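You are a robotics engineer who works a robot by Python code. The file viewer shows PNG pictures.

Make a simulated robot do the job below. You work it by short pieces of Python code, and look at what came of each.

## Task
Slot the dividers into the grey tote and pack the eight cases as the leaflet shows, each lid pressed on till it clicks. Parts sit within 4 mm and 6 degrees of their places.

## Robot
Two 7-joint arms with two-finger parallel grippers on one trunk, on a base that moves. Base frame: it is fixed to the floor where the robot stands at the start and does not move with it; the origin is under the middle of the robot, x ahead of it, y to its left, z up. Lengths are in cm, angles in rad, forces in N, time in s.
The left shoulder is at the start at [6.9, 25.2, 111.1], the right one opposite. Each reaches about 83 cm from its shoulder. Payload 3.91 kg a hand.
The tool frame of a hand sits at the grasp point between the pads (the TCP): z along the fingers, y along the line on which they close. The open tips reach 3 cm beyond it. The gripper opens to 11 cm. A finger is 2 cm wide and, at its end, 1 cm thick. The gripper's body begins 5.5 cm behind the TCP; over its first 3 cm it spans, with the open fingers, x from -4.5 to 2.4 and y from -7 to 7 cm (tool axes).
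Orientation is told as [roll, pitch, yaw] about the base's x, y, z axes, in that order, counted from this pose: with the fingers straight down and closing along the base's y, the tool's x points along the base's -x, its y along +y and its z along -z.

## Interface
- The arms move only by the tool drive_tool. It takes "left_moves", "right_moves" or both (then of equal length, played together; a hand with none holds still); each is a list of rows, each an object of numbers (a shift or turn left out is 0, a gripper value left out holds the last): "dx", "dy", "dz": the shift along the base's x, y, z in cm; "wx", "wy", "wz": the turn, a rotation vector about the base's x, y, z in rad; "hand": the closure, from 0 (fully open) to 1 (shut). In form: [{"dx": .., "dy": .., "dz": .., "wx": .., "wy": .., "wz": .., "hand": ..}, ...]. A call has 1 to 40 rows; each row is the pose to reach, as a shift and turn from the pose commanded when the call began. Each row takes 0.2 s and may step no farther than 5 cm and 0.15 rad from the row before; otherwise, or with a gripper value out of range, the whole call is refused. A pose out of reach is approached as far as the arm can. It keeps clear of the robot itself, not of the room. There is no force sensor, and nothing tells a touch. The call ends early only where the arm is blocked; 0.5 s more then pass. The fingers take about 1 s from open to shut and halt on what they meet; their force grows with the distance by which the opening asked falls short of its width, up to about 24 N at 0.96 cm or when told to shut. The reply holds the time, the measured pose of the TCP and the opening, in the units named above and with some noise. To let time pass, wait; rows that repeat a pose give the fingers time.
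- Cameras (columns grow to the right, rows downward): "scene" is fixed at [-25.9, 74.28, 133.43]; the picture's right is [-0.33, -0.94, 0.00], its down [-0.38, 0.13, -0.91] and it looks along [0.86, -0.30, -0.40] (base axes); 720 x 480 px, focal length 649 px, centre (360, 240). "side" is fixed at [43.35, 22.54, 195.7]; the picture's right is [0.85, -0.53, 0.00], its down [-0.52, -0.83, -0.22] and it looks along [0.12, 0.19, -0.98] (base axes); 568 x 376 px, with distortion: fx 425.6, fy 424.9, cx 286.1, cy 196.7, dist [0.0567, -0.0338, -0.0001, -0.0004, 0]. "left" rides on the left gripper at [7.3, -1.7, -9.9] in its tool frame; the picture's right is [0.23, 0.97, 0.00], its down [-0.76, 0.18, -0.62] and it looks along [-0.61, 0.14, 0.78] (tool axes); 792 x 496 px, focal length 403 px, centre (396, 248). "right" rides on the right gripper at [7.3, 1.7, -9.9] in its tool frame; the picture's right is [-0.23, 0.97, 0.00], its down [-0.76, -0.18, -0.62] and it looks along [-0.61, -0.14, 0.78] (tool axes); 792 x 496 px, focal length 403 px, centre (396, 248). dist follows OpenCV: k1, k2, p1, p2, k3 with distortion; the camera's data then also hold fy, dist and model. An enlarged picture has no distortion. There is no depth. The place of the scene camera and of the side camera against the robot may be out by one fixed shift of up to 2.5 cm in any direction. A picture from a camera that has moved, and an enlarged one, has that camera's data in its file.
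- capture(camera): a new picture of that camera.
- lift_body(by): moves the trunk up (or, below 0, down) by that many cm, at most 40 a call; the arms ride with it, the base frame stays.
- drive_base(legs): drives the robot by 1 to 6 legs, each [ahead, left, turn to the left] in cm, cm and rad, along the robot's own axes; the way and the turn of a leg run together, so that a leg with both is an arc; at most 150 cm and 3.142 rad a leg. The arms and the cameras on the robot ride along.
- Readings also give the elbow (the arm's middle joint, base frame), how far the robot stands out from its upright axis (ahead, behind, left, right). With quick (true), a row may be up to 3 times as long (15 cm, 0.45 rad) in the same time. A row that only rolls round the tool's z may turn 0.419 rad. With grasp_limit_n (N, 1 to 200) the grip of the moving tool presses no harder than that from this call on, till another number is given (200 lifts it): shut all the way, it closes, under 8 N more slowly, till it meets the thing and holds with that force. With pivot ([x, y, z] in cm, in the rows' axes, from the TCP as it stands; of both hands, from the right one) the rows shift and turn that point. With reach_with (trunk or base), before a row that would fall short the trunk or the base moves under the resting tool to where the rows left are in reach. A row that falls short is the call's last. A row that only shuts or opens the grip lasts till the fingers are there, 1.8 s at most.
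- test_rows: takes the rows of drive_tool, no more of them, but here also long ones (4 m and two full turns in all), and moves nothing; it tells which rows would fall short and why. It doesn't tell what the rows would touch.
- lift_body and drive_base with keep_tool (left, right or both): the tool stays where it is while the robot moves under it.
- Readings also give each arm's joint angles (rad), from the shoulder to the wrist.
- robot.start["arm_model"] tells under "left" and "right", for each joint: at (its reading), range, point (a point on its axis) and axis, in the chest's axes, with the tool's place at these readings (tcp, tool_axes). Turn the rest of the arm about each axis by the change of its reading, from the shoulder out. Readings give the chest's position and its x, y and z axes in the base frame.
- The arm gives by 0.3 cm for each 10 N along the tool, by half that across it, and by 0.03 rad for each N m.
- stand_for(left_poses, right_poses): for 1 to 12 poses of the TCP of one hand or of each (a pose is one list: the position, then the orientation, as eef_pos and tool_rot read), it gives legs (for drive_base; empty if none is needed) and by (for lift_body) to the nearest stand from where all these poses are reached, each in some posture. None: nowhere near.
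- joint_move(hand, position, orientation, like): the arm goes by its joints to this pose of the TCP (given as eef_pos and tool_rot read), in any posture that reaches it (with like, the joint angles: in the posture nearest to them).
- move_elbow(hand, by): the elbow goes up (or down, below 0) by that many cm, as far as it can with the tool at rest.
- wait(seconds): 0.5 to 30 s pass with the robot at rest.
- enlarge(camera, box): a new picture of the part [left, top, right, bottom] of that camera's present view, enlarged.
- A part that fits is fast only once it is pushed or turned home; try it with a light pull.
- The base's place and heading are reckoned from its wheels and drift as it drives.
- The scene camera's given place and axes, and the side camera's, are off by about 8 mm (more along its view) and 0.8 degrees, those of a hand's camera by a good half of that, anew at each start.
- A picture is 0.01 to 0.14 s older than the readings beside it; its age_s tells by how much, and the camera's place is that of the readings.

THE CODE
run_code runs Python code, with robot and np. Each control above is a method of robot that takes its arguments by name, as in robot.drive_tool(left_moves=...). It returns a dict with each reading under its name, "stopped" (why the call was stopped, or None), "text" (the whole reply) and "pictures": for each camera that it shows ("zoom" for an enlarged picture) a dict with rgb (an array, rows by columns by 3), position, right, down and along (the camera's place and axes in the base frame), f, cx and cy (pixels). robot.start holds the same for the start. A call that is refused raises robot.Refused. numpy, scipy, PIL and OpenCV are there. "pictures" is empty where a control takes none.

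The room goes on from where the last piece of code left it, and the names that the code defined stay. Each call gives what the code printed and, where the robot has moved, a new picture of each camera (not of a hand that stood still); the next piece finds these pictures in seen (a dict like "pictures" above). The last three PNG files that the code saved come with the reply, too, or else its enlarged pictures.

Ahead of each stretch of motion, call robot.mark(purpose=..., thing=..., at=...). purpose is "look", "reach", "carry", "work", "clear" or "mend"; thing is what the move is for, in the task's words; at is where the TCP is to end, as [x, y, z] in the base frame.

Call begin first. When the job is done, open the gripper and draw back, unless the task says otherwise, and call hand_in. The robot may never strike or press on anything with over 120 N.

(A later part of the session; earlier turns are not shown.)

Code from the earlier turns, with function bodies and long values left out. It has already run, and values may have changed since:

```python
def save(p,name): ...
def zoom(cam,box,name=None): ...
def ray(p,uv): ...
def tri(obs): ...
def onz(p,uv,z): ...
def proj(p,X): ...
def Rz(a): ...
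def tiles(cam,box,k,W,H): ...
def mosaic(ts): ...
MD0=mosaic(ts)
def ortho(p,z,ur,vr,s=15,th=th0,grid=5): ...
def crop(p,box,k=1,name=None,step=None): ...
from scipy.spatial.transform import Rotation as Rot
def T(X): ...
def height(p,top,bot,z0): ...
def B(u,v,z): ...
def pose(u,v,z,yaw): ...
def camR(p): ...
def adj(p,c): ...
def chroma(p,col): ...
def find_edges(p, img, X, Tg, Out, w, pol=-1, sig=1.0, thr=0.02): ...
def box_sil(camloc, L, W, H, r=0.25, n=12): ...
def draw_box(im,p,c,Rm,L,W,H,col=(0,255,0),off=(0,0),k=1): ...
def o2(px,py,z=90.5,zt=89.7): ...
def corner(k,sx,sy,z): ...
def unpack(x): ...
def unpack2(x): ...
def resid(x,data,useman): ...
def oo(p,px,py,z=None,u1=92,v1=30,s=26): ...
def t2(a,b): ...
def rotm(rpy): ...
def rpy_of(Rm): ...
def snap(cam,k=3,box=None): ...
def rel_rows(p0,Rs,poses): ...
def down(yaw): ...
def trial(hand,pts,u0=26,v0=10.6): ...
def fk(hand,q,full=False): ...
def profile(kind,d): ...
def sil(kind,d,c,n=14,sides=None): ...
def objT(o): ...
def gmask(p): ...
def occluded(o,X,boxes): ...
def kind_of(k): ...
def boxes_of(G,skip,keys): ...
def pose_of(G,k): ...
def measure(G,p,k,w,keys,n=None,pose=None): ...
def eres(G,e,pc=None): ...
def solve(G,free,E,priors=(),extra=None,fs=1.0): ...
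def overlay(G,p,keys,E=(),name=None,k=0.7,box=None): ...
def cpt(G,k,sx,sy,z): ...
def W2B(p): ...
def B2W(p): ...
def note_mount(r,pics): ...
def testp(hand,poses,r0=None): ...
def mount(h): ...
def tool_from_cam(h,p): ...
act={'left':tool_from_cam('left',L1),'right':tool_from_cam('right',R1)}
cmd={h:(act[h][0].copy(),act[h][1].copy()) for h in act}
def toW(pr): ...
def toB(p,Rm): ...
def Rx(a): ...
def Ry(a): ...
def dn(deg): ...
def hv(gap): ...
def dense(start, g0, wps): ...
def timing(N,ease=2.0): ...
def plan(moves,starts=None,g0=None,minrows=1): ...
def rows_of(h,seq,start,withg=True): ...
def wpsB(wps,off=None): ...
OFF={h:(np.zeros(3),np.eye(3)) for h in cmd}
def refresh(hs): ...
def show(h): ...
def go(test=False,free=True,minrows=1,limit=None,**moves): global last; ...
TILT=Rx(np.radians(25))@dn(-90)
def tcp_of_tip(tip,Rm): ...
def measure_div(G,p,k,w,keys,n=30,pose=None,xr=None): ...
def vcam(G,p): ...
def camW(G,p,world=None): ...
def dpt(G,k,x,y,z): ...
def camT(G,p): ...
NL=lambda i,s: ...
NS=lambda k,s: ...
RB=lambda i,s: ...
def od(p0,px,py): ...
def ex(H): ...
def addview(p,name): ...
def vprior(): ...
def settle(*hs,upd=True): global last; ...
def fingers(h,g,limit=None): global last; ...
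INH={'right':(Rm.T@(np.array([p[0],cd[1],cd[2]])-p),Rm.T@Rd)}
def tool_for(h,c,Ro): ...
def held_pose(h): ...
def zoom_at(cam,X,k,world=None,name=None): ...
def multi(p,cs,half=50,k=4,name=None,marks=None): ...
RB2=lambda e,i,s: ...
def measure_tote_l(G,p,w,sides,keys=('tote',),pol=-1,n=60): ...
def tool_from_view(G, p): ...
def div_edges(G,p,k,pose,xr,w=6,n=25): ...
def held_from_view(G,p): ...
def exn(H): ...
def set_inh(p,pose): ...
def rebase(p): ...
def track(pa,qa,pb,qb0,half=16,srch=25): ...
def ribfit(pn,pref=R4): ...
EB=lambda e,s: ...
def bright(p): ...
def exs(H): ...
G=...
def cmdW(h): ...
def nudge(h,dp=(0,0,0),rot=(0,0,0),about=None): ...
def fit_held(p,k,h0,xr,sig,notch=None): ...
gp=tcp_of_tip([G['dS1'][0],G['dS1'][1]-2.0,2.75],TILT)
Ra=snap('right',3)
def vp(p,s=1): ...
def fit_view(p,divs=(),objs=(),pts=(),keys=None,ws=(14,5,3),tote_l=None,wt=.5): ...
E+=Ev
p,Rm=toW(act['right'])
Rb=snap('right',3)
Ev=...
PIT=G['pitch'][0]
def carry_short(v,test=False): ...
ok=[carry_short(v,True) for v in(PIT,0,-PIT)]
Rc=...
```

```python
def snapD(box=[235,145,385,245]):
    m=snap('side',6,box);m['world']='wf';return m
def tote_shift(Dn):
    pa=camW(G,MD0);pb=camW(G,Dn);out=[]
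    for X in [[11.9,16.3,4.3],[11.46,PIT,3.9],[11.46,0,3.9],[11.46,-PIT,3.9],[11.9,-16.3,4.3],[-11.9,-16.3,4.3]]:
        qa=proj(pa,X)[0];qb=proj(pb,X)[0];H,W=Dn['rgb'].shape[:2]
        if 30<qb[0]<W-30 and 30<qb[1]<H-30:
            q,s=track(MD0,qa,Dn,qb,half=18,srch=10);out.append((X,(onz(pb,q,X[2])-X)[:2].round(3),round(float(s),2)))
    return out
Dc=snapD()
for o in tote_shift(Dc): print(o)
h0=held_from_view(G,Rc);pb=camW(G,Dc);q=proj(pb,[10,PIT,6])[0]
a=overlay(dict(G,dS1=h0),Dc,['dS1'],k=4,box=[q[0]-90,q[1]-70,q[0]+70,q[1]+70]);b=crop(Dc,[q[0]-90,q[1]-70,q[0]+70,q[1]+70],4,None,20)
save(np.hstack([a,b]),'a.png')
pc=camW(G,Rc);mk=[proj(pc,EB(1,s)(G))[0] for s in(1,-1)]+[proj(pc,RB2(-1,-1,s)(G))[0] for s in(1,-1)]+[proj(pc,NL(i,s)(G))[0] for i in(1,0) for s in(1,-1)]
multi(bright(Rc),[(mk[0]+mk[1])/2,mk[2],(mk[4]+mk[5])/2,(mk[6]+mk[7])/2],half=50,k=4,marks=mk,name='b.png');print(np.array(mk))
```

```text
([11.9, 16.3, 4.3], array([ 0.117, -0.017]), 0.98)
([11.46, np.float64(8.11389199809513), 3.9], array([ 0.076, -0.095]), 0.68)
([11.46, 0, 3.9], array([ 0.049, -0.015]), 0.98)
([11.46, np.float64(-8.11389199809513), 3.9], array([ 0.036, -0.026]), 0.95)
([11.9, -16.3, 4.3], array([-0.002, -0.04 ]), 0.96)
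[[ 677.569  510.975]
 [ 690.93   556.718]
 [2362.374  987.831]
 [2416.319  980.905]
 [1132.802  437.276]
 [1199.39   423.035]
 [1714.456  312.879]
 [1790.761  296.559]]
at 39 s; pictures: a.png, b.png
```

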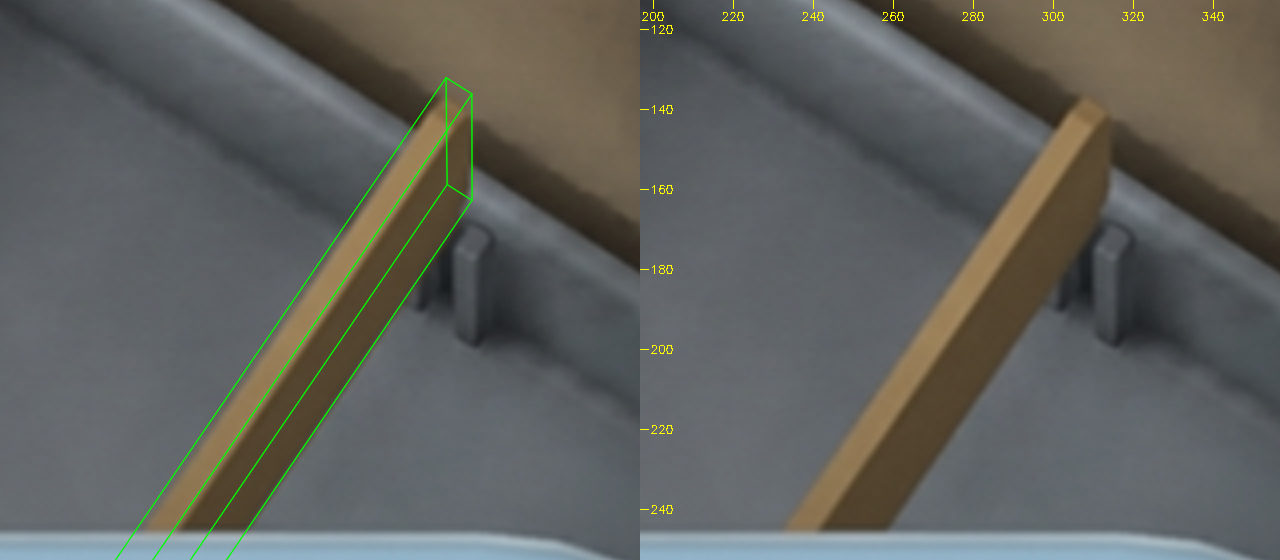

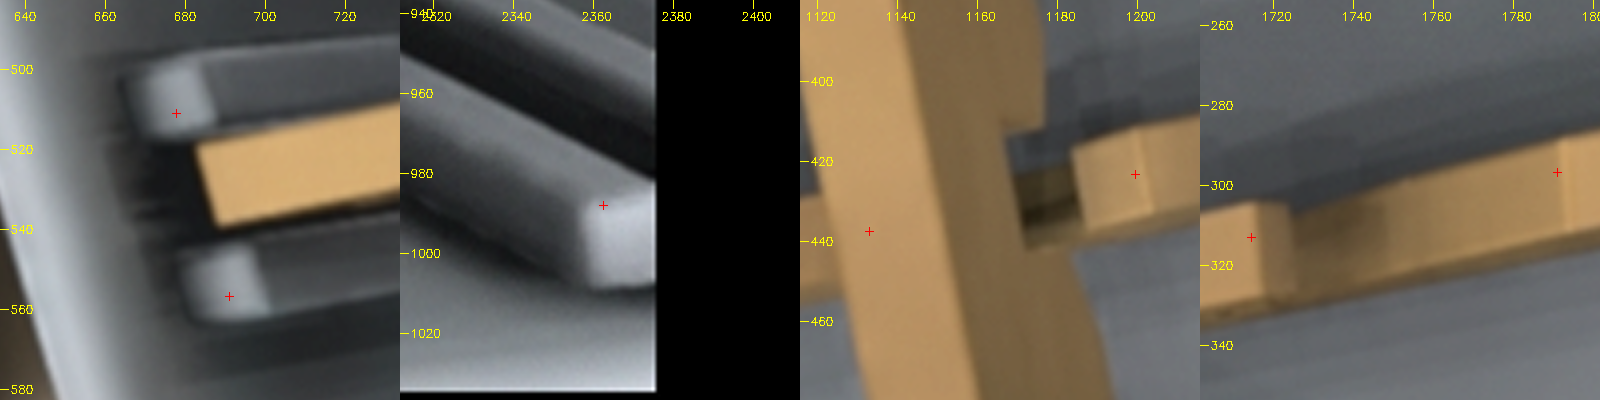

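```python
G['tote0']=np.zeros(6);G['tote']=np.array([.055,.02,-.0036])
for e in E:
    if e['k']=='tote': e['key']='tote0'
    if e['k']=='dL': e['key']='dL_rack'
G['dL_rack']=np.r_[G['dL_rack'][:2],G['zrack'][0],0,0,G['dL_rack'][2]] if len(G['dL_rack'])==3 else G['dL_rack']
_pose0=pose_of
def pose_of(G,k):
    if k=='tote': t=G['tote'];return np.array([t[0],t[1],0,0,0,t[2]])
    return _pose0(G,k)
def TW(H,X): t=H['tote'];return Rz(t[2])@np.array(X,float)+[t[0],t[1],0]
def WT(H,X): t=H['tote'];return (np.array(X,float)-[t[0],t[1],0])@Rz(t[2])
def inT(f): return lambda H:TW(H,f(H))
def measure_tote_l(G,p,w,sides,pol=-1,n=60):
    d=G['dim_tote'];pc=camW(G,p);Rm,c=objT(pose_of(G,'tote'));Ds=sil('tote',d,(pc['position']-c)@Rm,n,sides);X=(Ds[:,:3]*d+Ds[:,3:6])@Rm.T+c
    fr=(X-pc['position'])@pc['along']>3;Ds=Ds[fr];X=X[fr]
    ok,q,nn=find_edges(pc,chroma(p,'l'),X,Ds[:,6:9]@Rm.T,Ds[:,9:12]@Rm.T,w,pol=pol,sig=1.2,thr=.015)
    m=gmask(p);qi=np.clip(q.round().astype(int),0,[m.shape[1]-1,m.shape[0]-1]);ok&=m[qi[:,1],qi[:,0]]==0
    return dict(p=p,k='tote',Ds=Ds[ok],q=q[ok],n=nn[ok]) if ok.sum()>=3 else None
def tote_pts(Dn,thr=.9):
    pa=camW(G,MD0);pb=camW(G,Dn);out=[];H,W=Dn['rgb'].shape[:2]
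    for X in [[11.9,16.3,4.3],[11.46,PIT,3.9],[11.46,0,3.9],[11.46,-PIT,3.9],[11.9,-16.3,4.3],[-11.9,-16.3,4.3],[-11.9,16.3,4.3]]:
        qa=proj(pa,X)[0];qb=proj(pb,TW(G,X))[0]
        if 30<qb[0]<W-30 and 30<qb[1]<H-30:
            q,s=track(MD0,qa,Dn,qb,half=18,srch=10)
            if s>thr: out.append((Dn,(lambda H,X=X:TW(H,X)),q))
    return out
def edges_top_w(G,p,k,w,excl=(),n=60):
    # top face of a placed divider against the grey tote: silhouettes by colour
    d=G['dim_'+kind_of(k)];Rm,c=objT(pose_of(G,k));pc=camW(G,p);cl=(pc['position']-c)@Rm
    ts=np.linspace(-d[0]/2+1,d[0]/2-1,n)
    ts=ts[np.abs((ts+PIT/2)%PIT-PIT/2)>1.3] if k=='dL' else ts[abs(ts)>.8]
    out=[]
    for sg in(1,-1):
        vis=sg*cl[1]>d[1]/2+.9
        if not vis and sg*cl[1]>d[1]/2: continue
        Ds=np.array([[t/d[0],sg*.5,1,0,0,0,1,0,0,0,sg,0] for t in ts],float);X=(Ds[:,:3]*d)@Rm.T+c
        fr=(X-pc['position'])@pc['along']>3;Ds=Ds[fr];X=X[fr]
        if len(X)==0: continue
        ok,q,nn=find_edges(pc,chroma(p,'l' if vis else 'w'),X,Ds[:,6:9]@Rm.T,Ds[:,9:12]@Rm.T,w,pol=-1,sig=1.2,thr=.015)
        m=gmask(p);qi=np.clip(q.round().astype(int),0,[m.shape[1]-1,m.shape[0]-1]);ok&=m[qi[:,1],qi[:,0]]==0
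        if ok.sum()>2: out.append(dict(p=p,k=k,Ds=Ds[ok],q=q[ok],n=nn[ok]))
    return out
def joint_short(p,Dn,pts,hpts,v,xrD=(7,10.8),upd=True):
    global G
    P=tote_pts(Dn)+[(p,f,q) for f,q in pts];inh=INH['right']
    def ex_(H):
        cams={id(p):camW(H,p),id(Dn):camW(H,Dn)};Rm,c=objT(H['held'])
        o=[(proj(cams[id(pp)],f(H))[0]-q)*(2 if pp is Dn else 1) for pp,f,q in P]+[proj(cams[id(p)],Rm@np.array(X)+c)[0]-q for X,q in hpts]
        pt,Rt=tool_from_view(H,p);dt=Rt.T@(c-pt)-inh[0];dr=Rot.from_matrix(inh[1].T@Rt.T@Rm).as_rotvec()
        o+=[dt/[.05,.1,.03],dr/[.01,.002,.01]]
        dl=WT(H,H['dL'][:3]);o.append(np.array([dl[0]/.04,dl[1]/.12,(dl[2]-.31)/.03,H['dL'][3]/.01,H['dL'][4]/.0005,(H['dL'][5]-np.pi/2-H['tote'][2])/.003]))
        return np.concatenate(o)
    G['held']=held_from_view(G,p)
    for w in(8,4,3):
        Ev=div_edges(G,p,'dS1',G['held'],(0.7,6),w+2)+edges_top_w(G,p,'dL',w)+[e for e in [measure(G,p,'tote',w,['tote'],n=60),measure(G,Dn,'tote',3,['tote'],n=60)] if e]
        if xrD: Ev+=[dict(e,wt=1.5) for e in div_edges(G,Dn,'dS1',G['held'],xrD,min(w,3),n=10)]
        Ev=[dict(e,wt=e.get('wt',1)*.6) for e in Ev]
        G,SD=solve(G,[p['vk'],'held','dL','tote'],Ev,vp(p)+[('tote',G['tote'].copy(),np.array([.1,.1,.005]))],ex_)
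    Rm,c=objT(G['held']);l=11.6;ends=[WT(G,Rm@np.array([x,0,0])+c)-[0,v,0] for x in(l,0,-l)]
    print('view',G[p['vk']],'tote',G['tote'],'dL',WT(G,G['dL'][:3]),'\nres',[(e['p']['cam'],e['k'],len(e['q']),round(float(np.median(eres(G,e))),1)) for e in Ev],'\n',ex_(G).round(1))
    print('far,mid,near',np.array(ends).round(3).tolist(),'angles',np.degrees(G['held'][3:]-[0,0,G['tote'][2]]).round(2),'sd',SD['held'])
    if upd: set_inh(p,G['held'])
    return Ev
pts=[(inT(EB(1,1)),(677.5,507)),(inT(EB(1,-1)),(690,553)),(NL(1,-1),(1201.5,425.5)),(NL(0,1),(1716,316.5)),(NL(0,-1),(1792,300)),(inT(RB2(-1,-1,1)),(2370,995))]
hp=[([0,-.157,1.98],(1168.5,427))]
Ev=joint_short(Rc,Dc,pts,hp,PIT)
overlay(dict(G,dS1=G['held']),Rc,['dS1','dL','tote'],Ev,name='a.png');
```

```text
view [ 0.     0.017 -0.101  0.001 -0.003  0.001] tote [ 0.047  0.01  -0.003] dL [-0.014  0.026  0.26 ] 
res [('right', 'dS1', 16, 0.8), ('right', 'dS1', 16, 0.9), ('right', 'dS1', 22, 0.0), ('right', 'dL', 30, -0.5), ('right', 'tote', 42, -0.7), ('side', 'tote', 95, 0.1), ('side', 'dS1', 10, 0.2), ('side', 'dS1', 10, -0.2), ('side', 'dS1', 9, 0.3)] 
 [ 0.   0.9  0.2  0.3 -0.2  0.7 -0.4  0.1 -2.1  0.5 -1.4  0.6 -2.6 -3.2  0.3 -1.3  1.  -0.7 -0.8  0.1  0.2 -0.  -0.2 -0.1  0.3  0.8  0.1 -0.3 -0.4  0.2 -1.7 -0.4  0.
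 -0.8]
far,mid,near [[11.531, -0.103, 4.906], [-0.069, -0.135, 4.818], [-11.668, -0.166, 4.73]] angles [ 0.59 -0.43  0.15] sd [0.018 0.017 0.035 0.002 0.002 0.002]
at 39 s; pictures: a.png
```

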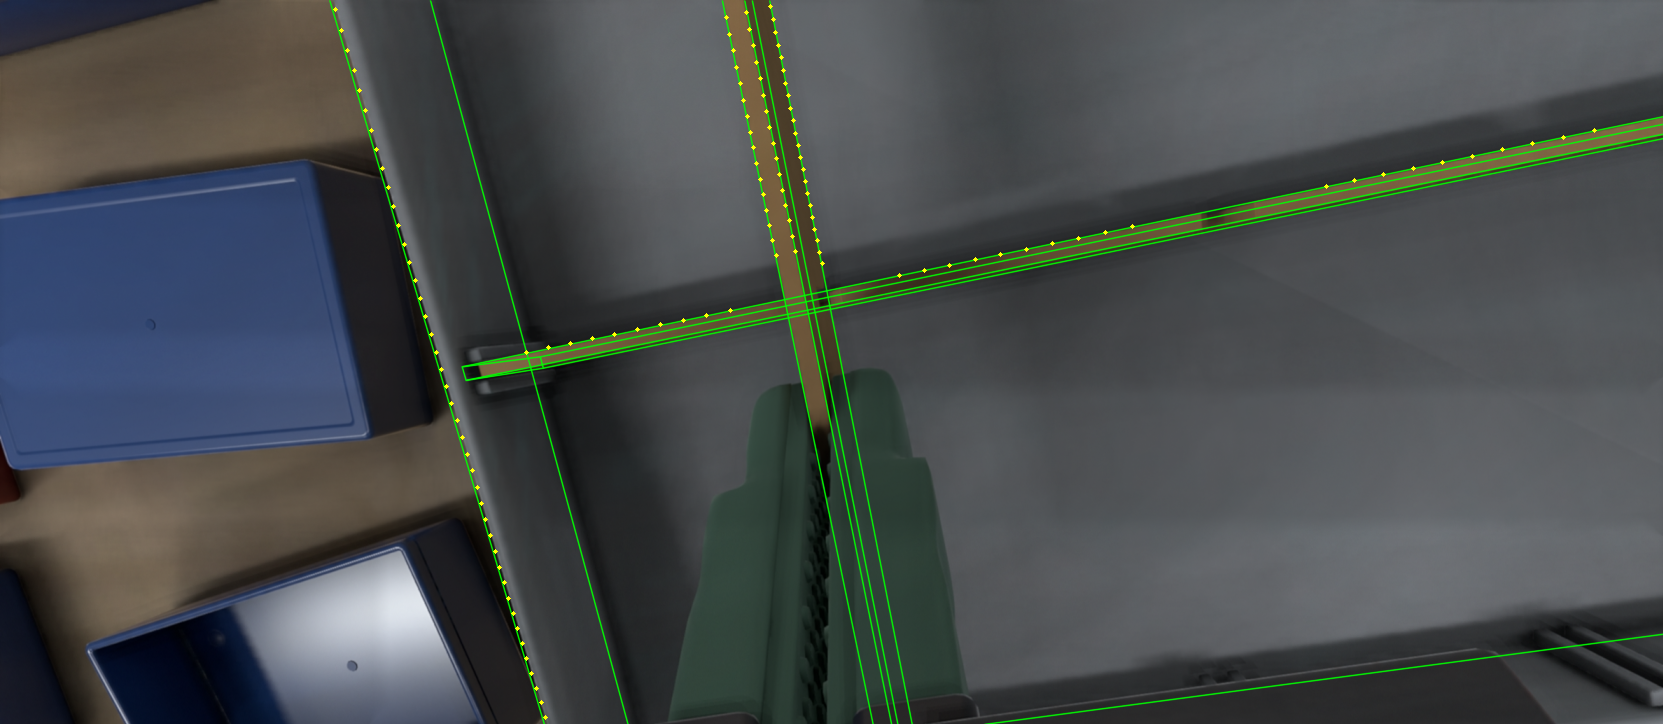

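```python
G['dim_short'][1]=0.298
def short_target(v,z,dx=0,dv=0,dyaw=0): return tool_for('right',TW(G,[dx,v+dv,z]),Rz(G['tote'][2]+np.radians(dyaw)))
def retrack(pa,pb,pts,thr=.75):
    ca,cb=camW(G,pa),camW(G,pb);out=[]
    for f,q in pts:
        X=f(G);q0=proj(cb,X)[0]
        if 20<q0[0]<2356 and 20<q0[1]<1000:
            q1,s=track(pa,q,pb,q0,half=14,srch=18)
            if s>thr: out.append((f,q1))
    return out
rebase(Rc)
pt,Rt=short_target(PIT,3.98)
go(right=[dict(p=pt,R=Rt,v=.4)],minrows=3);settle('right',upd=False)
Rd_=snap('right',3);addview(Rd_,'Rd');Dd=snapD()
Ev=joint_short(Rd_,Dd,retrack(Rc,Rd_,pts[:5]),hp,PIT)
def endview(Dn,v,p,name='a.png'):
    q=proj(camW(G,Dn),TW(G,[11,v,4.5]))[0]
    save(np.hstack([crop(Dn,[q[0]-50,q[1]-50,q[0]+50,q[1]+50],4),crop(bright(p),[1080,330,1280,530],2)]),name)
endview(Dd,PIT,Rd_)
```

```text
rows 4 t 40.6 chest [23.35, 22.48, 112.22]
right act W [-3.443  8.189  8.904] rpy [   1.02   24.32 -179.83] act-cmd [-0.173 -0.125 -0.064] [-0.05 -0.01 -0.  ] gap 0.21 q [2.334, -0.117, -1.663, 1.983, -1.749, 1.573, 2.07]
right act W [-3.46   8.191  8.903] rpy [   1.01   24.35 -179.82] act-cmd [-0.19  -0.123 -0.064] [-0.03 -0.03  0.02] gap 0.21 q [2.334, -0.117, -1.663, 1.984, -1.751, 1.573, 2.07]
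view [ 0.101  0.028  0.011  0.001 -0.002  0.001] tote [ 0.046  0.01  -0.003] dL [-0.     0.075  0.309] 
res [('right', 'dS1', 16, 0.1), ('right', 'dS1', 16, 0.1), ('right', 'dS1', 22, -0.0), ('right', 'dL', 30, -0.3), ('right', 'tote', 39, -0.5), ('side', 'tote', 95, 0.1), ('side', 'dS1', 10, -0.0), ('side', 'dS1', 10, -0.4), ('side', 'dS1', 9, 0.3)] 
 [-0.1  0.9  0.   0.3 -0.3  0.8 -0.4 -0.1 -2.4  0.3 -1.4  0.6 -0.4 -1.3  0.  -0.7  0.4 -0.1 -0.   0.1  0.  -0.2  0.  -0.  -0.   0.6 -0.  -0.   0.  -0.5]
far,mid,near [[11.583, 0.042, 3.85], [-0.017, 0.054, 3.916], [-11.616, 0.067, 3.982]] angles [-0.3   0.32 -0.06] sd [0.019 0.024 0.053 0.002 0.002 0.002]
at 41 s; pictures: scene, right, side, a.png
```

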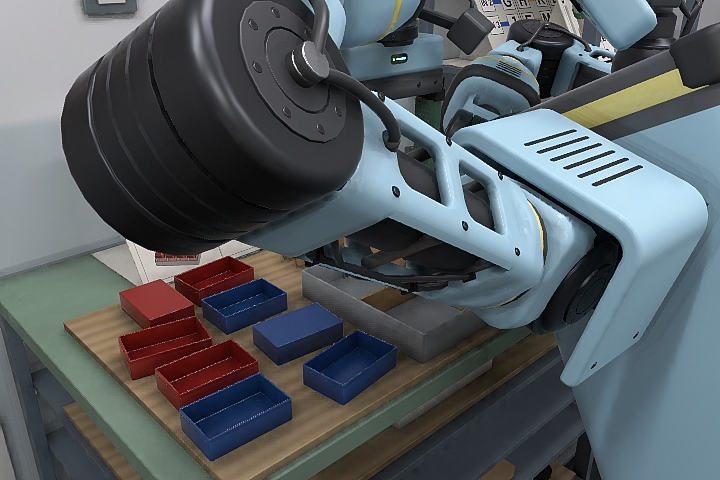

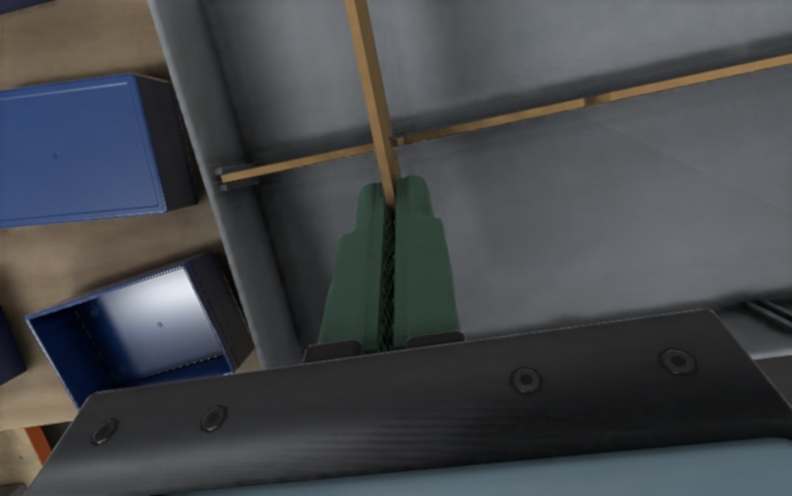

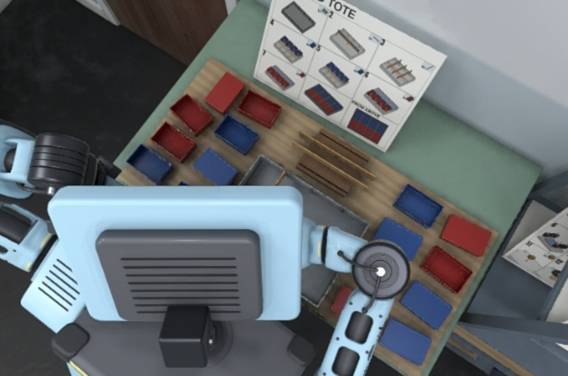

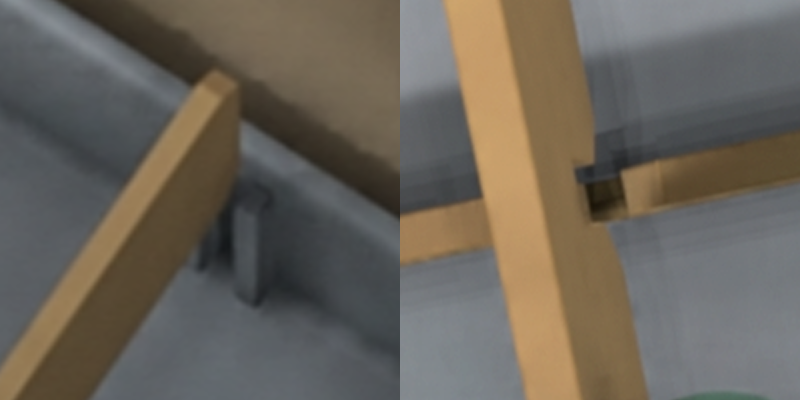

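```python
robot.mark(purpose='work',thing='short divider',at=W2B(cmdW('right')[0]-[0,0,3.6]).tolist())
p1,Rm=nudge('right',(0.01,-0.05,-0.08));p2,Rm=nudge('right',(0.01,-0.05,-0.8))
go(right=[dict(p=p1,R=Rm,v=.15,b=0.02),dict(p=p2,v=.4)]);settle('right',upd=False)
Re=snap('right',3);addview(Re,'Re');De=snapD()
Ev=joint_short(Re,De,retrack(Rc,Re,pts[:5]),hp,PIT)
endview(De,PIT,Re)
```

```text
rows 5 t 42.1 chest [23.34, 22.47, 112.22]
right act W [-3.51   8.172  8.172] rpy [   1.04   24.36 -179.74] act-cmd [-0.249 -0.093  0.005] [-0.06 -0.04  0.08] gap 0.21 q [2.323, -0.119, -1.677, 1.988, -1.766, 1.566, 2.079]
right act W [-3.506  8.18   8.192] rpy [   1.04   24.36 -179.72] act-cmd [-0.246 -0.085  0.025] [-0.06 -0.04  0.1 ] gap 0.21 q [2.323, -0.119, -1.677, 1.988, -1.765, 1.566, 2.079]
view [ 0.108 -0.019  0.127 -0.002 -0.001  0.   ] tote [ 0.046  0.012 -0.003] dL [0.009 0.058 0.269] 
res [('right', 'dS1', 16, 0.1), ('right', 'dS1', 16, 0.1), ('right', 'dS1', 22, -0.1), ('right', 'dL', 30, -0.2), ('right', 'tote', 35, -0.6), ('side', 'tote', 96, 0.0), ('side', 'dS1', 10, -0.1), ('side', 'dS1', 10, -0.4), ('side', 'dS1', 8, 0.7)] 
 [-0.2  0.8 -0.1  0.2 -0.5  0.6 -0.6 -0.2 -2.2  0.3 -1.6  0.6 -9.   0.8  8.4 -2.9  0.6 -0.1  0.   0.  -0.1  0.  -0.   0.1  0.2  0.5 -1.4  0.2 -0.1 -0.2]
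far,mid,near [[11.539, -0.055, 3.25], [-0.061, -0.064, 3.319], [-11.661, -0.074, 3.388]] angles [-0.52  0.34  0.05] sd [0.019 0.025 0.052 0.002 0.002 0.002]
at 43 s; pictures: scene, right, side, a.png
```

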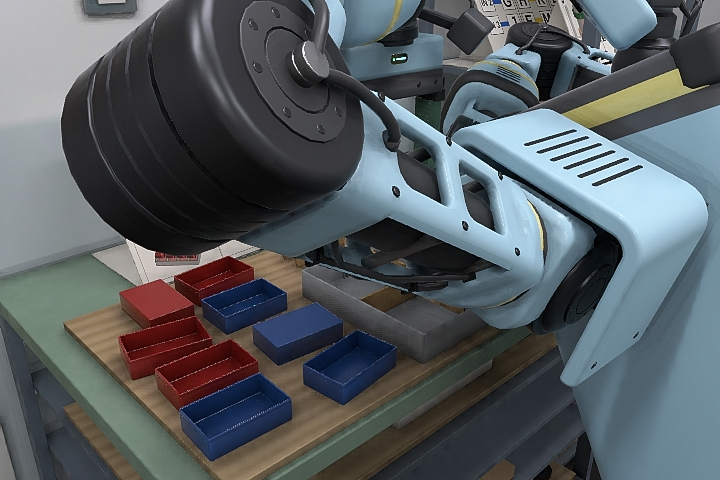

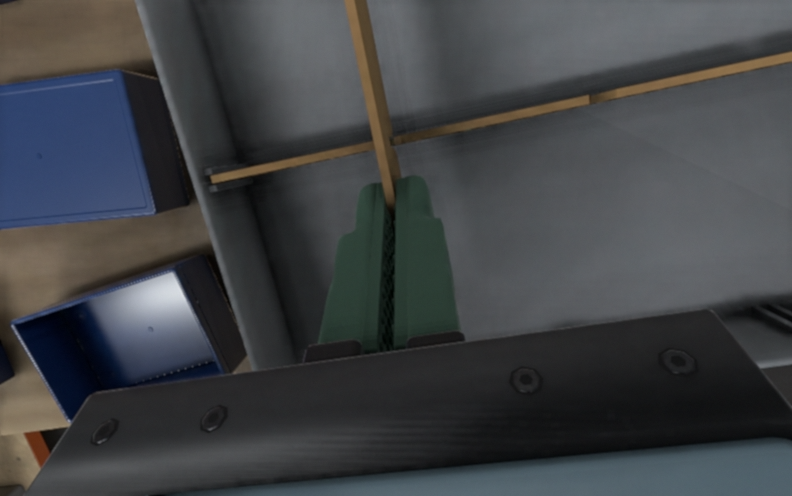

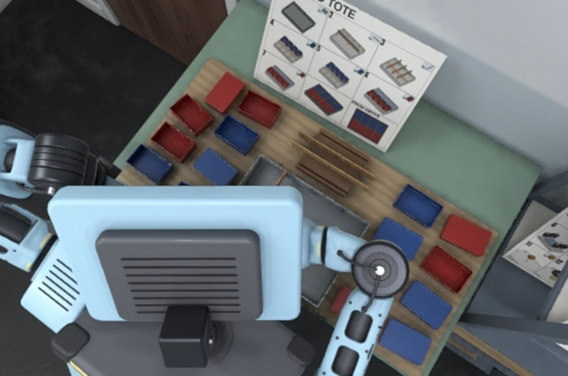

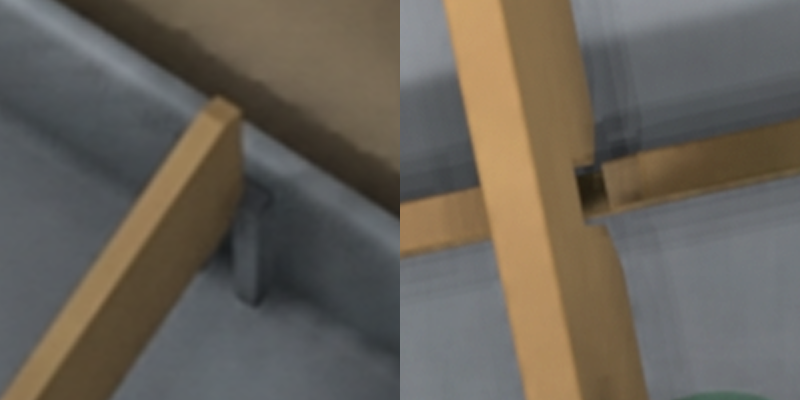

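```python
p1,Rm=nudge('right',(0.07,0.03,-0.7),(0,-.2,0),about=[0,PIT,3]);p2=p1+[0,0,-2.6]
go(right=[dict(p=p1,R=Rm,v=.6,b=0.2),dict(p=p2,v=.65)]);settle('right',upd=False)
Rf=snap('right',3);addview(Rf,'Rf');Df=snapD()
Ev=joint_short(Rf,Df,retrack(Rc,Rf,pts[:2]),[],PIT)
endview(Df,PIT,Rf)
```

```text
rows 7 t 44.2 chest [23.31, 22.44, 112.24]
right act W [-3.355  8.104  5.276] rpy [   0.98   24.74 -179.74] act-cmd [-0.147 -0.19   0.421] [-0.   -0.23  0.1 ] gap 0.21 q [2.276, -0.136, -1.744, 1.988, -1.836, 1.538, 2.11]
right act W [-3.352  8.111  5.276] rpy [   0.99   24.74 -179.75] act-cmd [-0.144 -0.184  0.421] [-0.02 -0.22  0.09] gap 0.21 q [2.276, -0.136, -1.744, 1.988, -1.836, 1.538, 2.11]
view [ 0.012  0.036 -0.057  0.001  0.    -0.   ] tote [ 0.046  0.009 -0.003] dL [ 0.016 -0.     0.31 ] 
res [('right', 'dS1', 16, -0.1), ('right', 'dS1', 16, -0.1), ('right', 'dS1', 22, -0.1), ('right', 'dL', 25, -0.0), ('right', 'tote', 11, 0.0), ('side', 'tote', 98, 0.1), ('side', 'dS1', 9, -0.2), ('side', 'dS1', 9, -0.5), ('side', 'dS1', 6, 0.6)] 
 [-0.1  0.7  0.2  0.1 -0.3  0.7 -0.5 -0.3 -0.4 -1.3 -0.2  1.3  0.1  0.2 -0.1 -0.6 -0.   0.   0.4 -0.   0.   0.4 -0.  -0.1]
far,mid,near [[11.612, -0.042, 0.245], [0.012, -0.047, 0.252], [-11.588, -0.052, 0.259]] angles [-0.66  0.04  0.02] sd [0.049 0.028 0.05  0.002 0.002 0.002]
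at 45 s; pictures: scene, right, side, a.png
```

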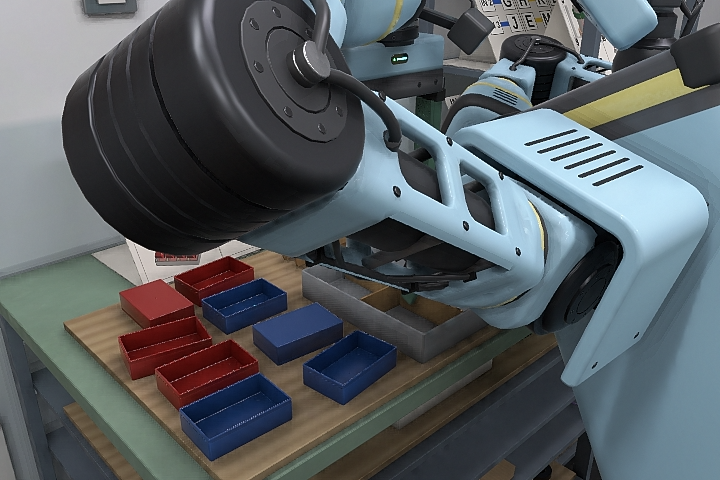

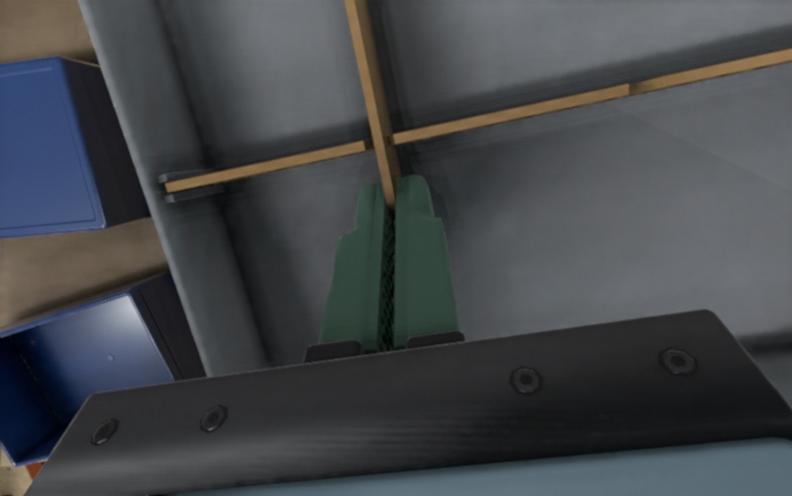

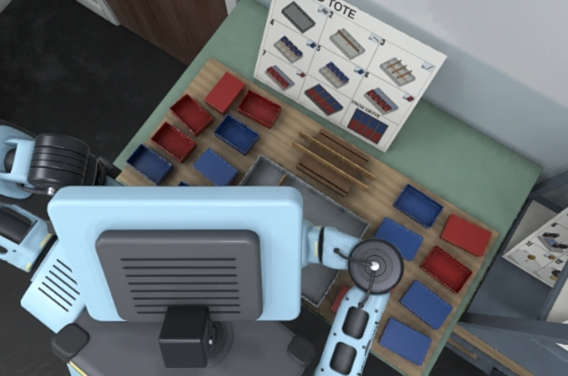

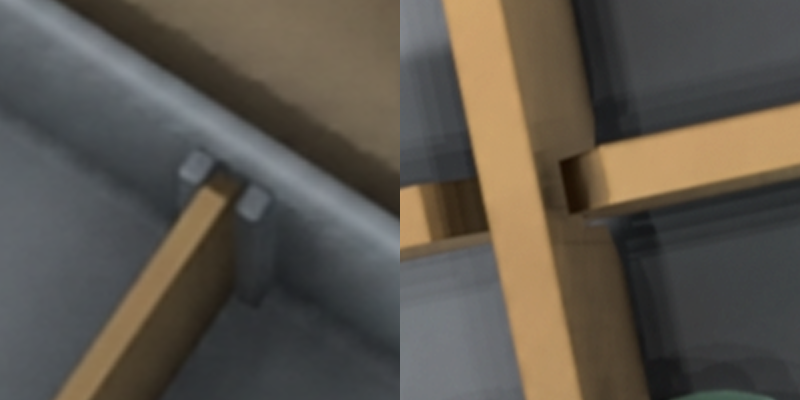

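```python
G['dS1_rack']=pose_of(G,'dS1').copy()
for e in E:
    if e['k']=='dS1': e['key']='dS1_rack'
G['dS1']=np.r_[TW(G,[0,PIT,.28]),0,0,G['tote'][2]]
OFF0={'right':(Rz(G['w1'][2])@np.array([.08,.08,0.05]),Rot.from_rotvec(Rz(G['w1'][2])@np.radians([-.15,-.15,-.12])).as_matrix())}
def release_and_next_short(k):
    robot.mark(purpose='clear',thing='short divider',at=W2B(cmdW('right')[0]+[0,0,5]).tolist())
    p,Rm=nudge('right',(0,0,0.35));go(right=[dict(p=p,R=Rm,g=hv(1.5))],minrows=2)
    OFF['right']=OFF0['right']
    gp=tcp_of_tip([G[k][0],G[k][1]-2.0,2.75],TILT)
    robot.mark(purpose='reach',thing='short divider',at=W2B(gp).tolist())
    p=cmdW('right')[0]
    go(right=[dict(p=p+[0,0,4.8],g=hv(1.8),v=2.5,b=1.5),dict(p=gp+[0,0,4.6],R=TILT,g=hv(1.8),b=1.8),dict(p=gp,g=hv(1.5),v=1.6)])
    settle('right',upd=False);return gp
gp=release_and_next_short('dS2')
Rg=snap('right',3);addview(Rg,'Rg')
pc=camW(G,Rg);mk=[proj(pc,NS('dS3',1)(G))[0]];print(mk)
Ev=fit_view(Rg,divs=['dS2','dS3'],ws=(16,6,3))
pc=camW(G,Rg);mk=[proj(pc,NS('dS3',1)(G))[0],proj(pc,NS('dS2',-1)(G))[0]]
a=overlay(G,Rg,['dS2','dS3','tote'],Ev,k=.5);b=multi(bright(Rg),mk,half=64,k=2,marks=mk)
save(a,'a.png');save(b,'b.png');print(gp)
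```

```text
rows 2 t 45.7 chest [23.34, 22.48, 112.22]
right act W [-3.35   8.188  5.059] rpy [   0.84   24.54 -179.86] act-cmd [-0.141 -0.107 -0.147] [ 0.12 -0.02  0.04] gap 1.51 q [2.274, -0.134, -1.742, 1.988, -1.836, 1.536, 2.108]
rows 18 t 49.8 chest [23.48, 22.43, 111.79]
right act W [19.62  -3.32   5.669] rpy [ -0.14  24.89 -90.42] act-cmd [ 0.05  -0.177  0.15 ] [ 0.04  0.28 -0.24] gap 1.53 q [2.059, 0.34, -1.567, 1.346, -1.33, 1.211, -0.646]
right act W [19.618 -3.297  5.679] rpy [ -0.15  24.9  -90.41] act-cmd [ 0.048 -0.153  0.16 ] [ 0.05  0.28 -0.23] gap 1.53 q [2.059, 0.339, -1.566, 1.346, -1.33, 1.211, -0.644]
[array([1411.533,  383.305])]
view [-0.053 -0.    -0.171  0.     0.    -0.003] sd [0.023 0.08  0.017 0.002 0.002 0.001] [('dS2', 49, 0.34), ('dS3', 48, 0.58)]  
tool [19.553 -3.288  5.508] [ -0.17  24.91 -90.58]
[19.49  -3.223  5.469]
at 50 s; pictures: scene, right, side, a.png, b.png
```

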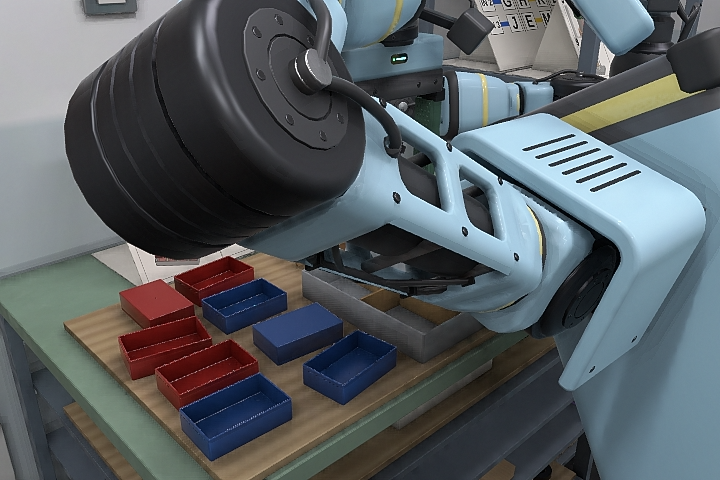

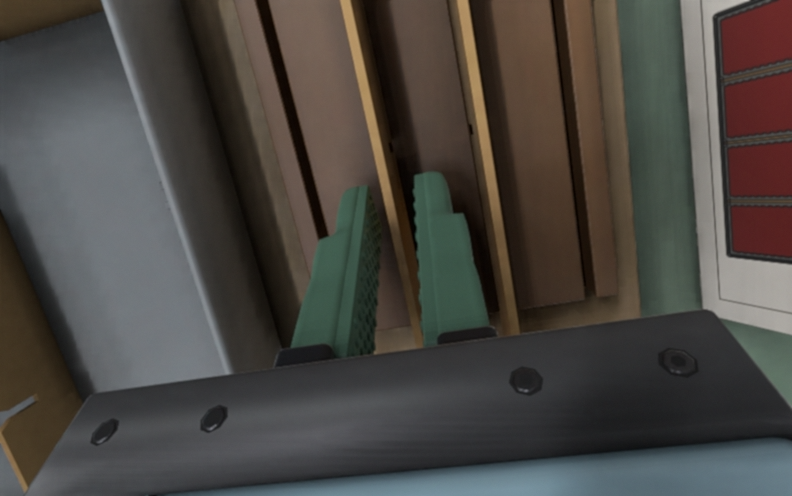

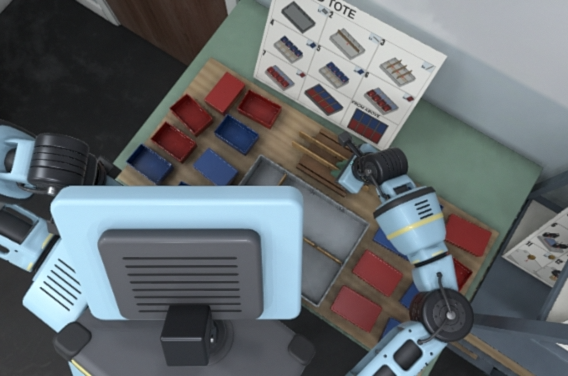

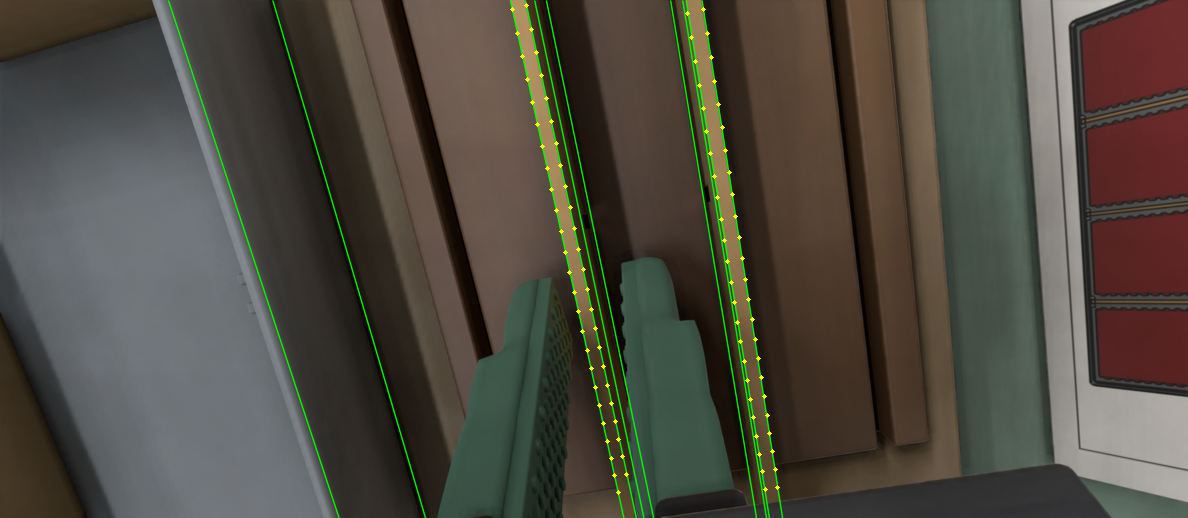

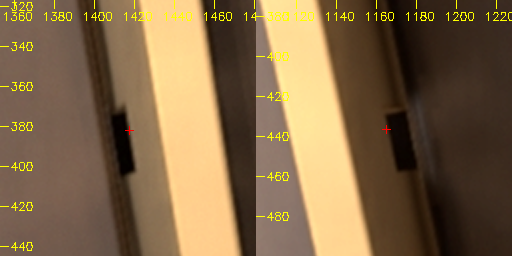

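```python
Ev=fit_view(Rg,divs=['dS2','dS3'],pts=[(NS('dS3',1),(1418,387.5)),(NS('dS2',-1),(1167.5,442))],ws=(3,))
def grip_short(p,k):
    rebase(p);pt,Rt=tool_from_view(G,p)
    tp=np.array([G[k][0],pt[1],pt[2]])
    go(right=[dict(p=tp,R=TILT,g=1.0)],minrows=3)
    Rd,cd=objT(pose_of(G,k));t=TILT.T@(cd-tp);Rr=TILT.T@Rd
    # the pads square the divider in the hand as they did before
    t0,Rr0=INH['right'];t[1]=t0[1];Rr=Rr0@Rot.from_rotvec([0,Rot.from_matrix(Rr0.T@Rr).as_rotvec()[1],0]).as_matrix()
    INH['right']=(t,Rr)
grip_short(Rg,'dS2');print(INH['right'])
OFF['right']=(Rz(G['w1'][2])@np.array([.08,.1,-0.03]),Rot.from_rotvec(Rz(G['w1'][2])@np.radians([-.15,.1,-.15])).as_matrix())
def carry_short(v):
    p,Rm=cmdW('right');pt,Rt=short_target(v,4.35)
    w=[dict(p=p+[0,0,2.0],v=1.2,b=0.5),dict(p=p+[0,0,6.3],v=2.5,b=1.2),dict(p=pt+[0,0,2.0],R=Rt,b=1.0),dict(p=pt,R=Rt,v=0.8)]
    robot.mark(purpose='carry',thing='short divider',at=W2B(pt-[0,0,4.1]).tolist());return go(right=w)
carry_short(0);settle('right',upd=False)
Rh=snap('right',3);addview(Rh,'Rh');Dh=snapD()
pc=camW(G,Rh);cand=[inT(EB(1,1)),inT(EB(1,-1)),inT(EB(-1,1)),inT(EB(-1,-1)),NL(0,-1),NL(-1,1),NL(-1,-1)];mk=[proj(pc,f(G))[0] for f in cand];print(np.array(mk))
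overlay(dict(G,dS2=held_from_view(G,Rh)),Rh,['dS1','dS2','dL','tote'],name='a.png',k=.6)
multi(bright(Rh),[(mk[0]+mk[1])/2,(mk[2]+mk[3])/2,mk[4]-[20,0],(mk[5]+mk[6])/2],half=50,k=4,marks=mk,name='b.png');
```

```text
view [-0.048  0.061 -0.166  0.001  0.001 -0.003] sd [0.022 0.026 0.017 0.002 0.002 0.001] [('dS2', 49, 0.37), ('dS3', 48, 0.58)] [ 0.4  0.  -1.4  0.1] 
tool [19.553 -3.221  5.512] [ -0.2   24.94 -90.59]
rows 3 t 50.9 chest [23.48, 22.43, 111.79]
right act W [19.563 -3.199  5.678] rpy [  0.15  25.19 -89.82] act-cmd [ 0.056 -0.055  0.159] [ 0.28  0.2  -0.27] gap 0.24 q [2.058, 0.342, -1.564, 1.353, -1.332, 1.206, -0.653]
(array([ 0.808, -0.008,  5.994]), array([[ 0.906,  0.001,  0.423],
       [-0.   , -1.   ,  0.004],
       [ 0.423, -0.003, -0.906]]))
rows 19 t 55.0 chest [23.61, 22.51, 111.8]
right act W [-3.235  0.021  9.544] rpy [  0.43  24.88 179.8 ] act-cmd [-0.095 -0.11   0.133] [-0.03  0.02 -0.03] gap 0.23 q [2.393, 0.129, -1.693, 2.243, -1.754, 1.532, 2.093]
right act W [-3.237  0.01   9.556] rpy [  0.41  24.85 179.81] act-cmd [-0.097 -0.121  0.144] [-0.01  0.05 -0.02] gap 0.23 q [2.393, 0.129, -1.693, 2.243, -1.754, 1.532, 2.093]
[[ 218.662  624.695]
 [ 235.338  667.637]
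 [2404.441  148.057]
 [2403.349  208.195]
 [1209.833  432.159]
 [1734.728  319.373]
 [1812.46   302.67 ]]
at 56 s; pictures: scene, right, side, a.png, b.png
```

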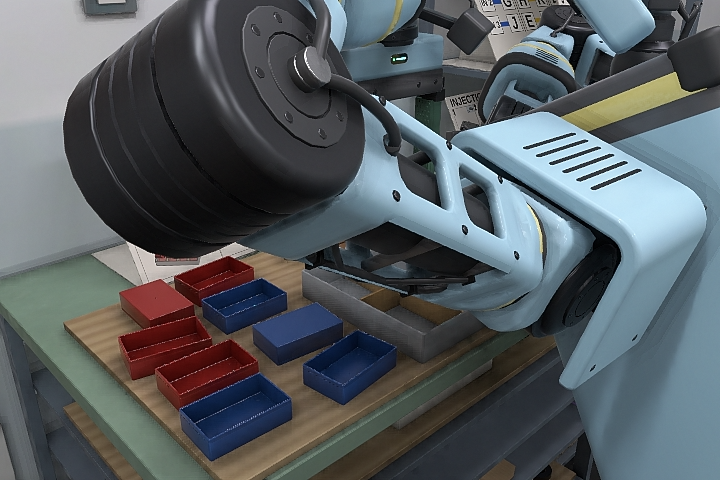

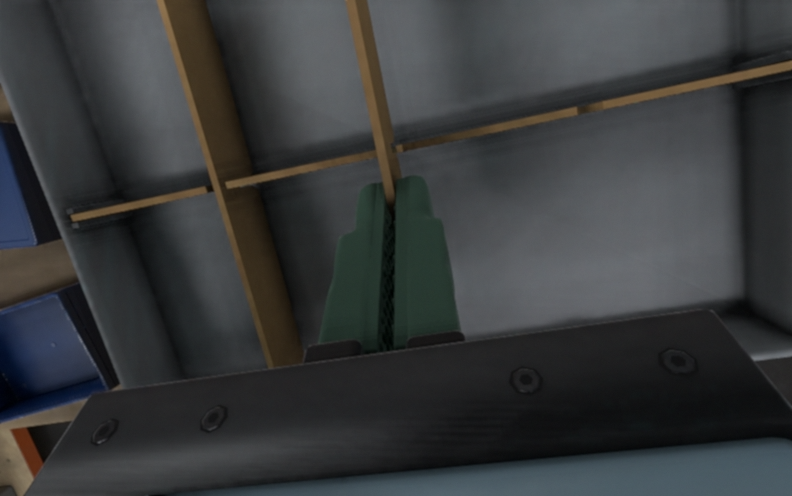

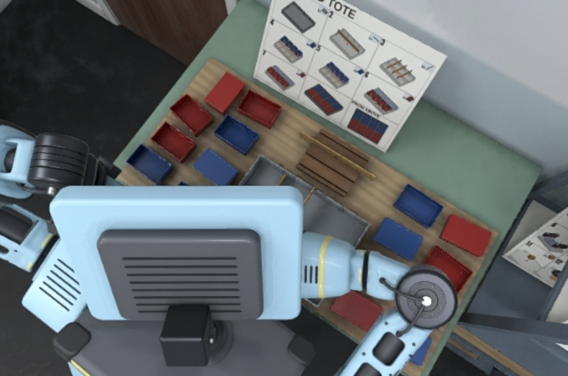

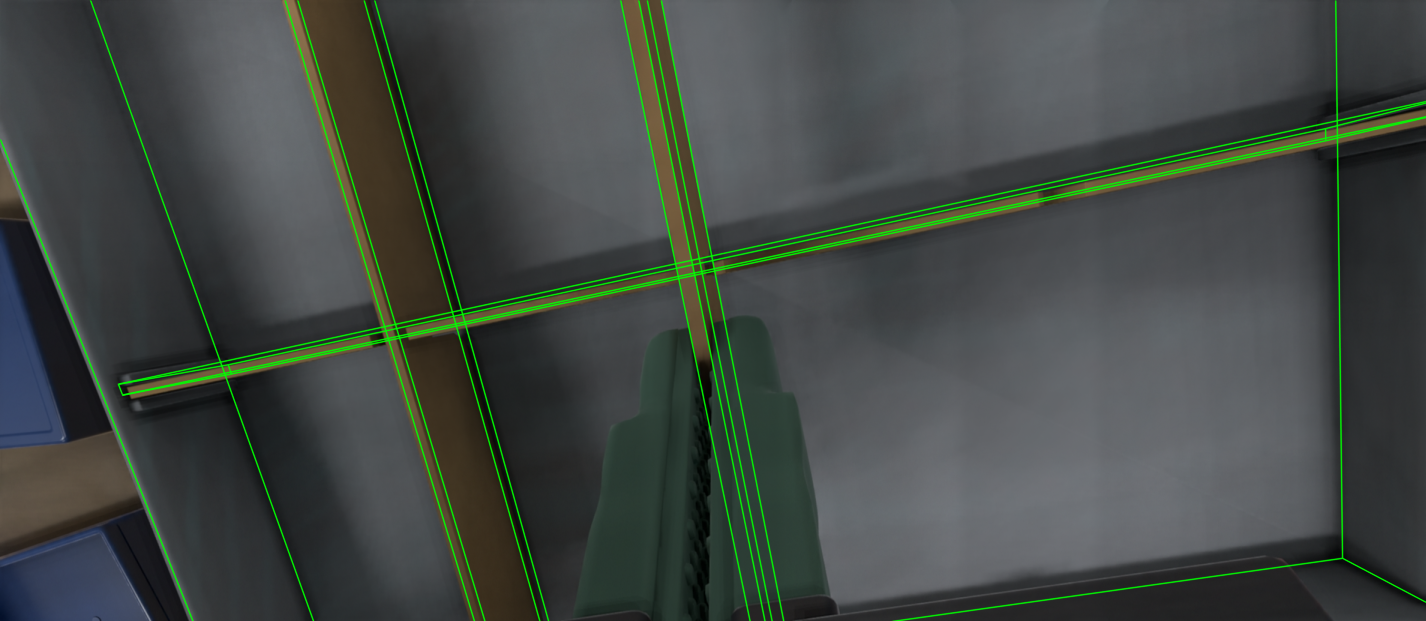

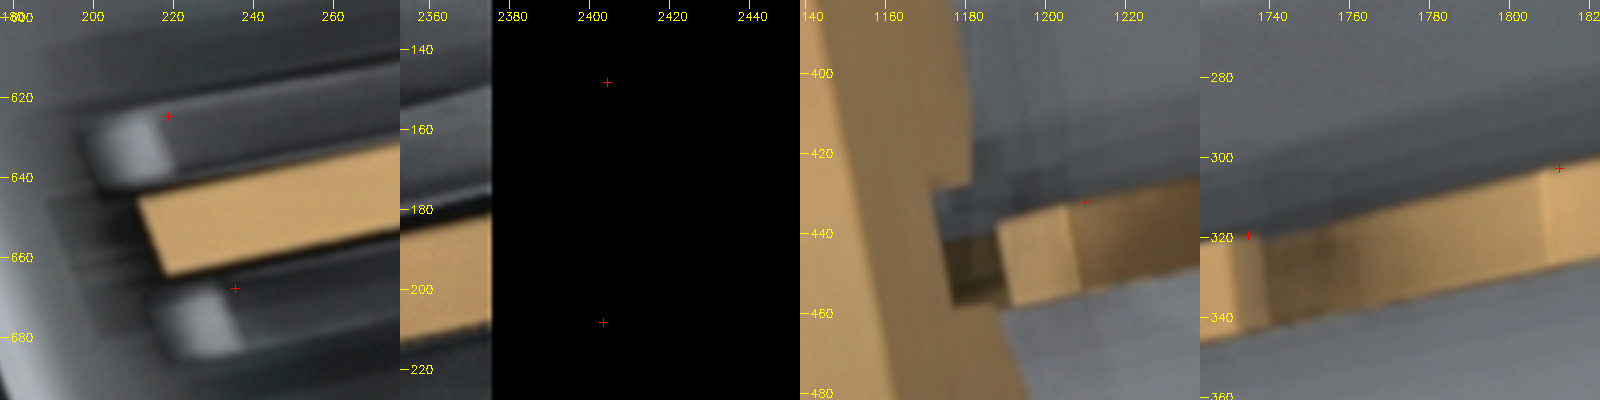

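```python
pts=[(inT(EB(1,1)),(210,633)),(inT(EB(1,-1)),(226.5,677)),(NL(0,-1),(1206.5,444)),(NL(-1,1),(1731,332)),(NL(-1,-1),(1809,315))]
hp=[([0,-.149,1.98],(1174,444))]
G[Rh['vk']]=solve(G,[Rh['vk']],[],vp(Rh),lambda H:np.concatenate([proj(camW(H,Rh),f(H))[0]-q for f,q in pts]))[0][Rh['vk']]
Ev=joint_short(Rh,Dh,pts,hp,0)
endview(Dh,0,Rh)
```

```text
view [ 0.087 -0.07  -0.075 -0.002 -0.001  0.   ] tote [ 0.044  0.008 -0.003] dL [ 0.005 -0.016  0.302] 
res [('right', 'dS1', 17, 0.3), ('right', 'dS1', 17, 0.3), ('right', 'dS1', 23, -0.0), ('right', 'dL', 40, -0.2), ('right', 'tote', 10, 0.4), ('side', 'tote', 100, 0.0), ('side', 'dS1', 10, -0.1), ('side', 'dS1', 10, -0.3), ('side', 'dS1', 10, 0.3)] 
 [ 0.1  0.9 -0.4  0.6 -0.3 -0.1  0.6  0.1  0.8 -0.9 -0.7 -1.3  0.1 -1.1 -0.1 -0.6 -0.3 -0.1 -0.7 -0.2 -0.1  0.6 -0.  -0.   0.1 -0.1 -0.3  0.1 -0.  -0.4]
far,mid,near [[11.644, -0.158, 4.35], [0.044, -0.123, 4.366], [-11.556, -0.087, 4.382]] angles [ 0.08  0.08 -0.17] sd [0.026 0.021 0.041 0.002 0.002 0.002]
at 56 s; pictures: a.png
```

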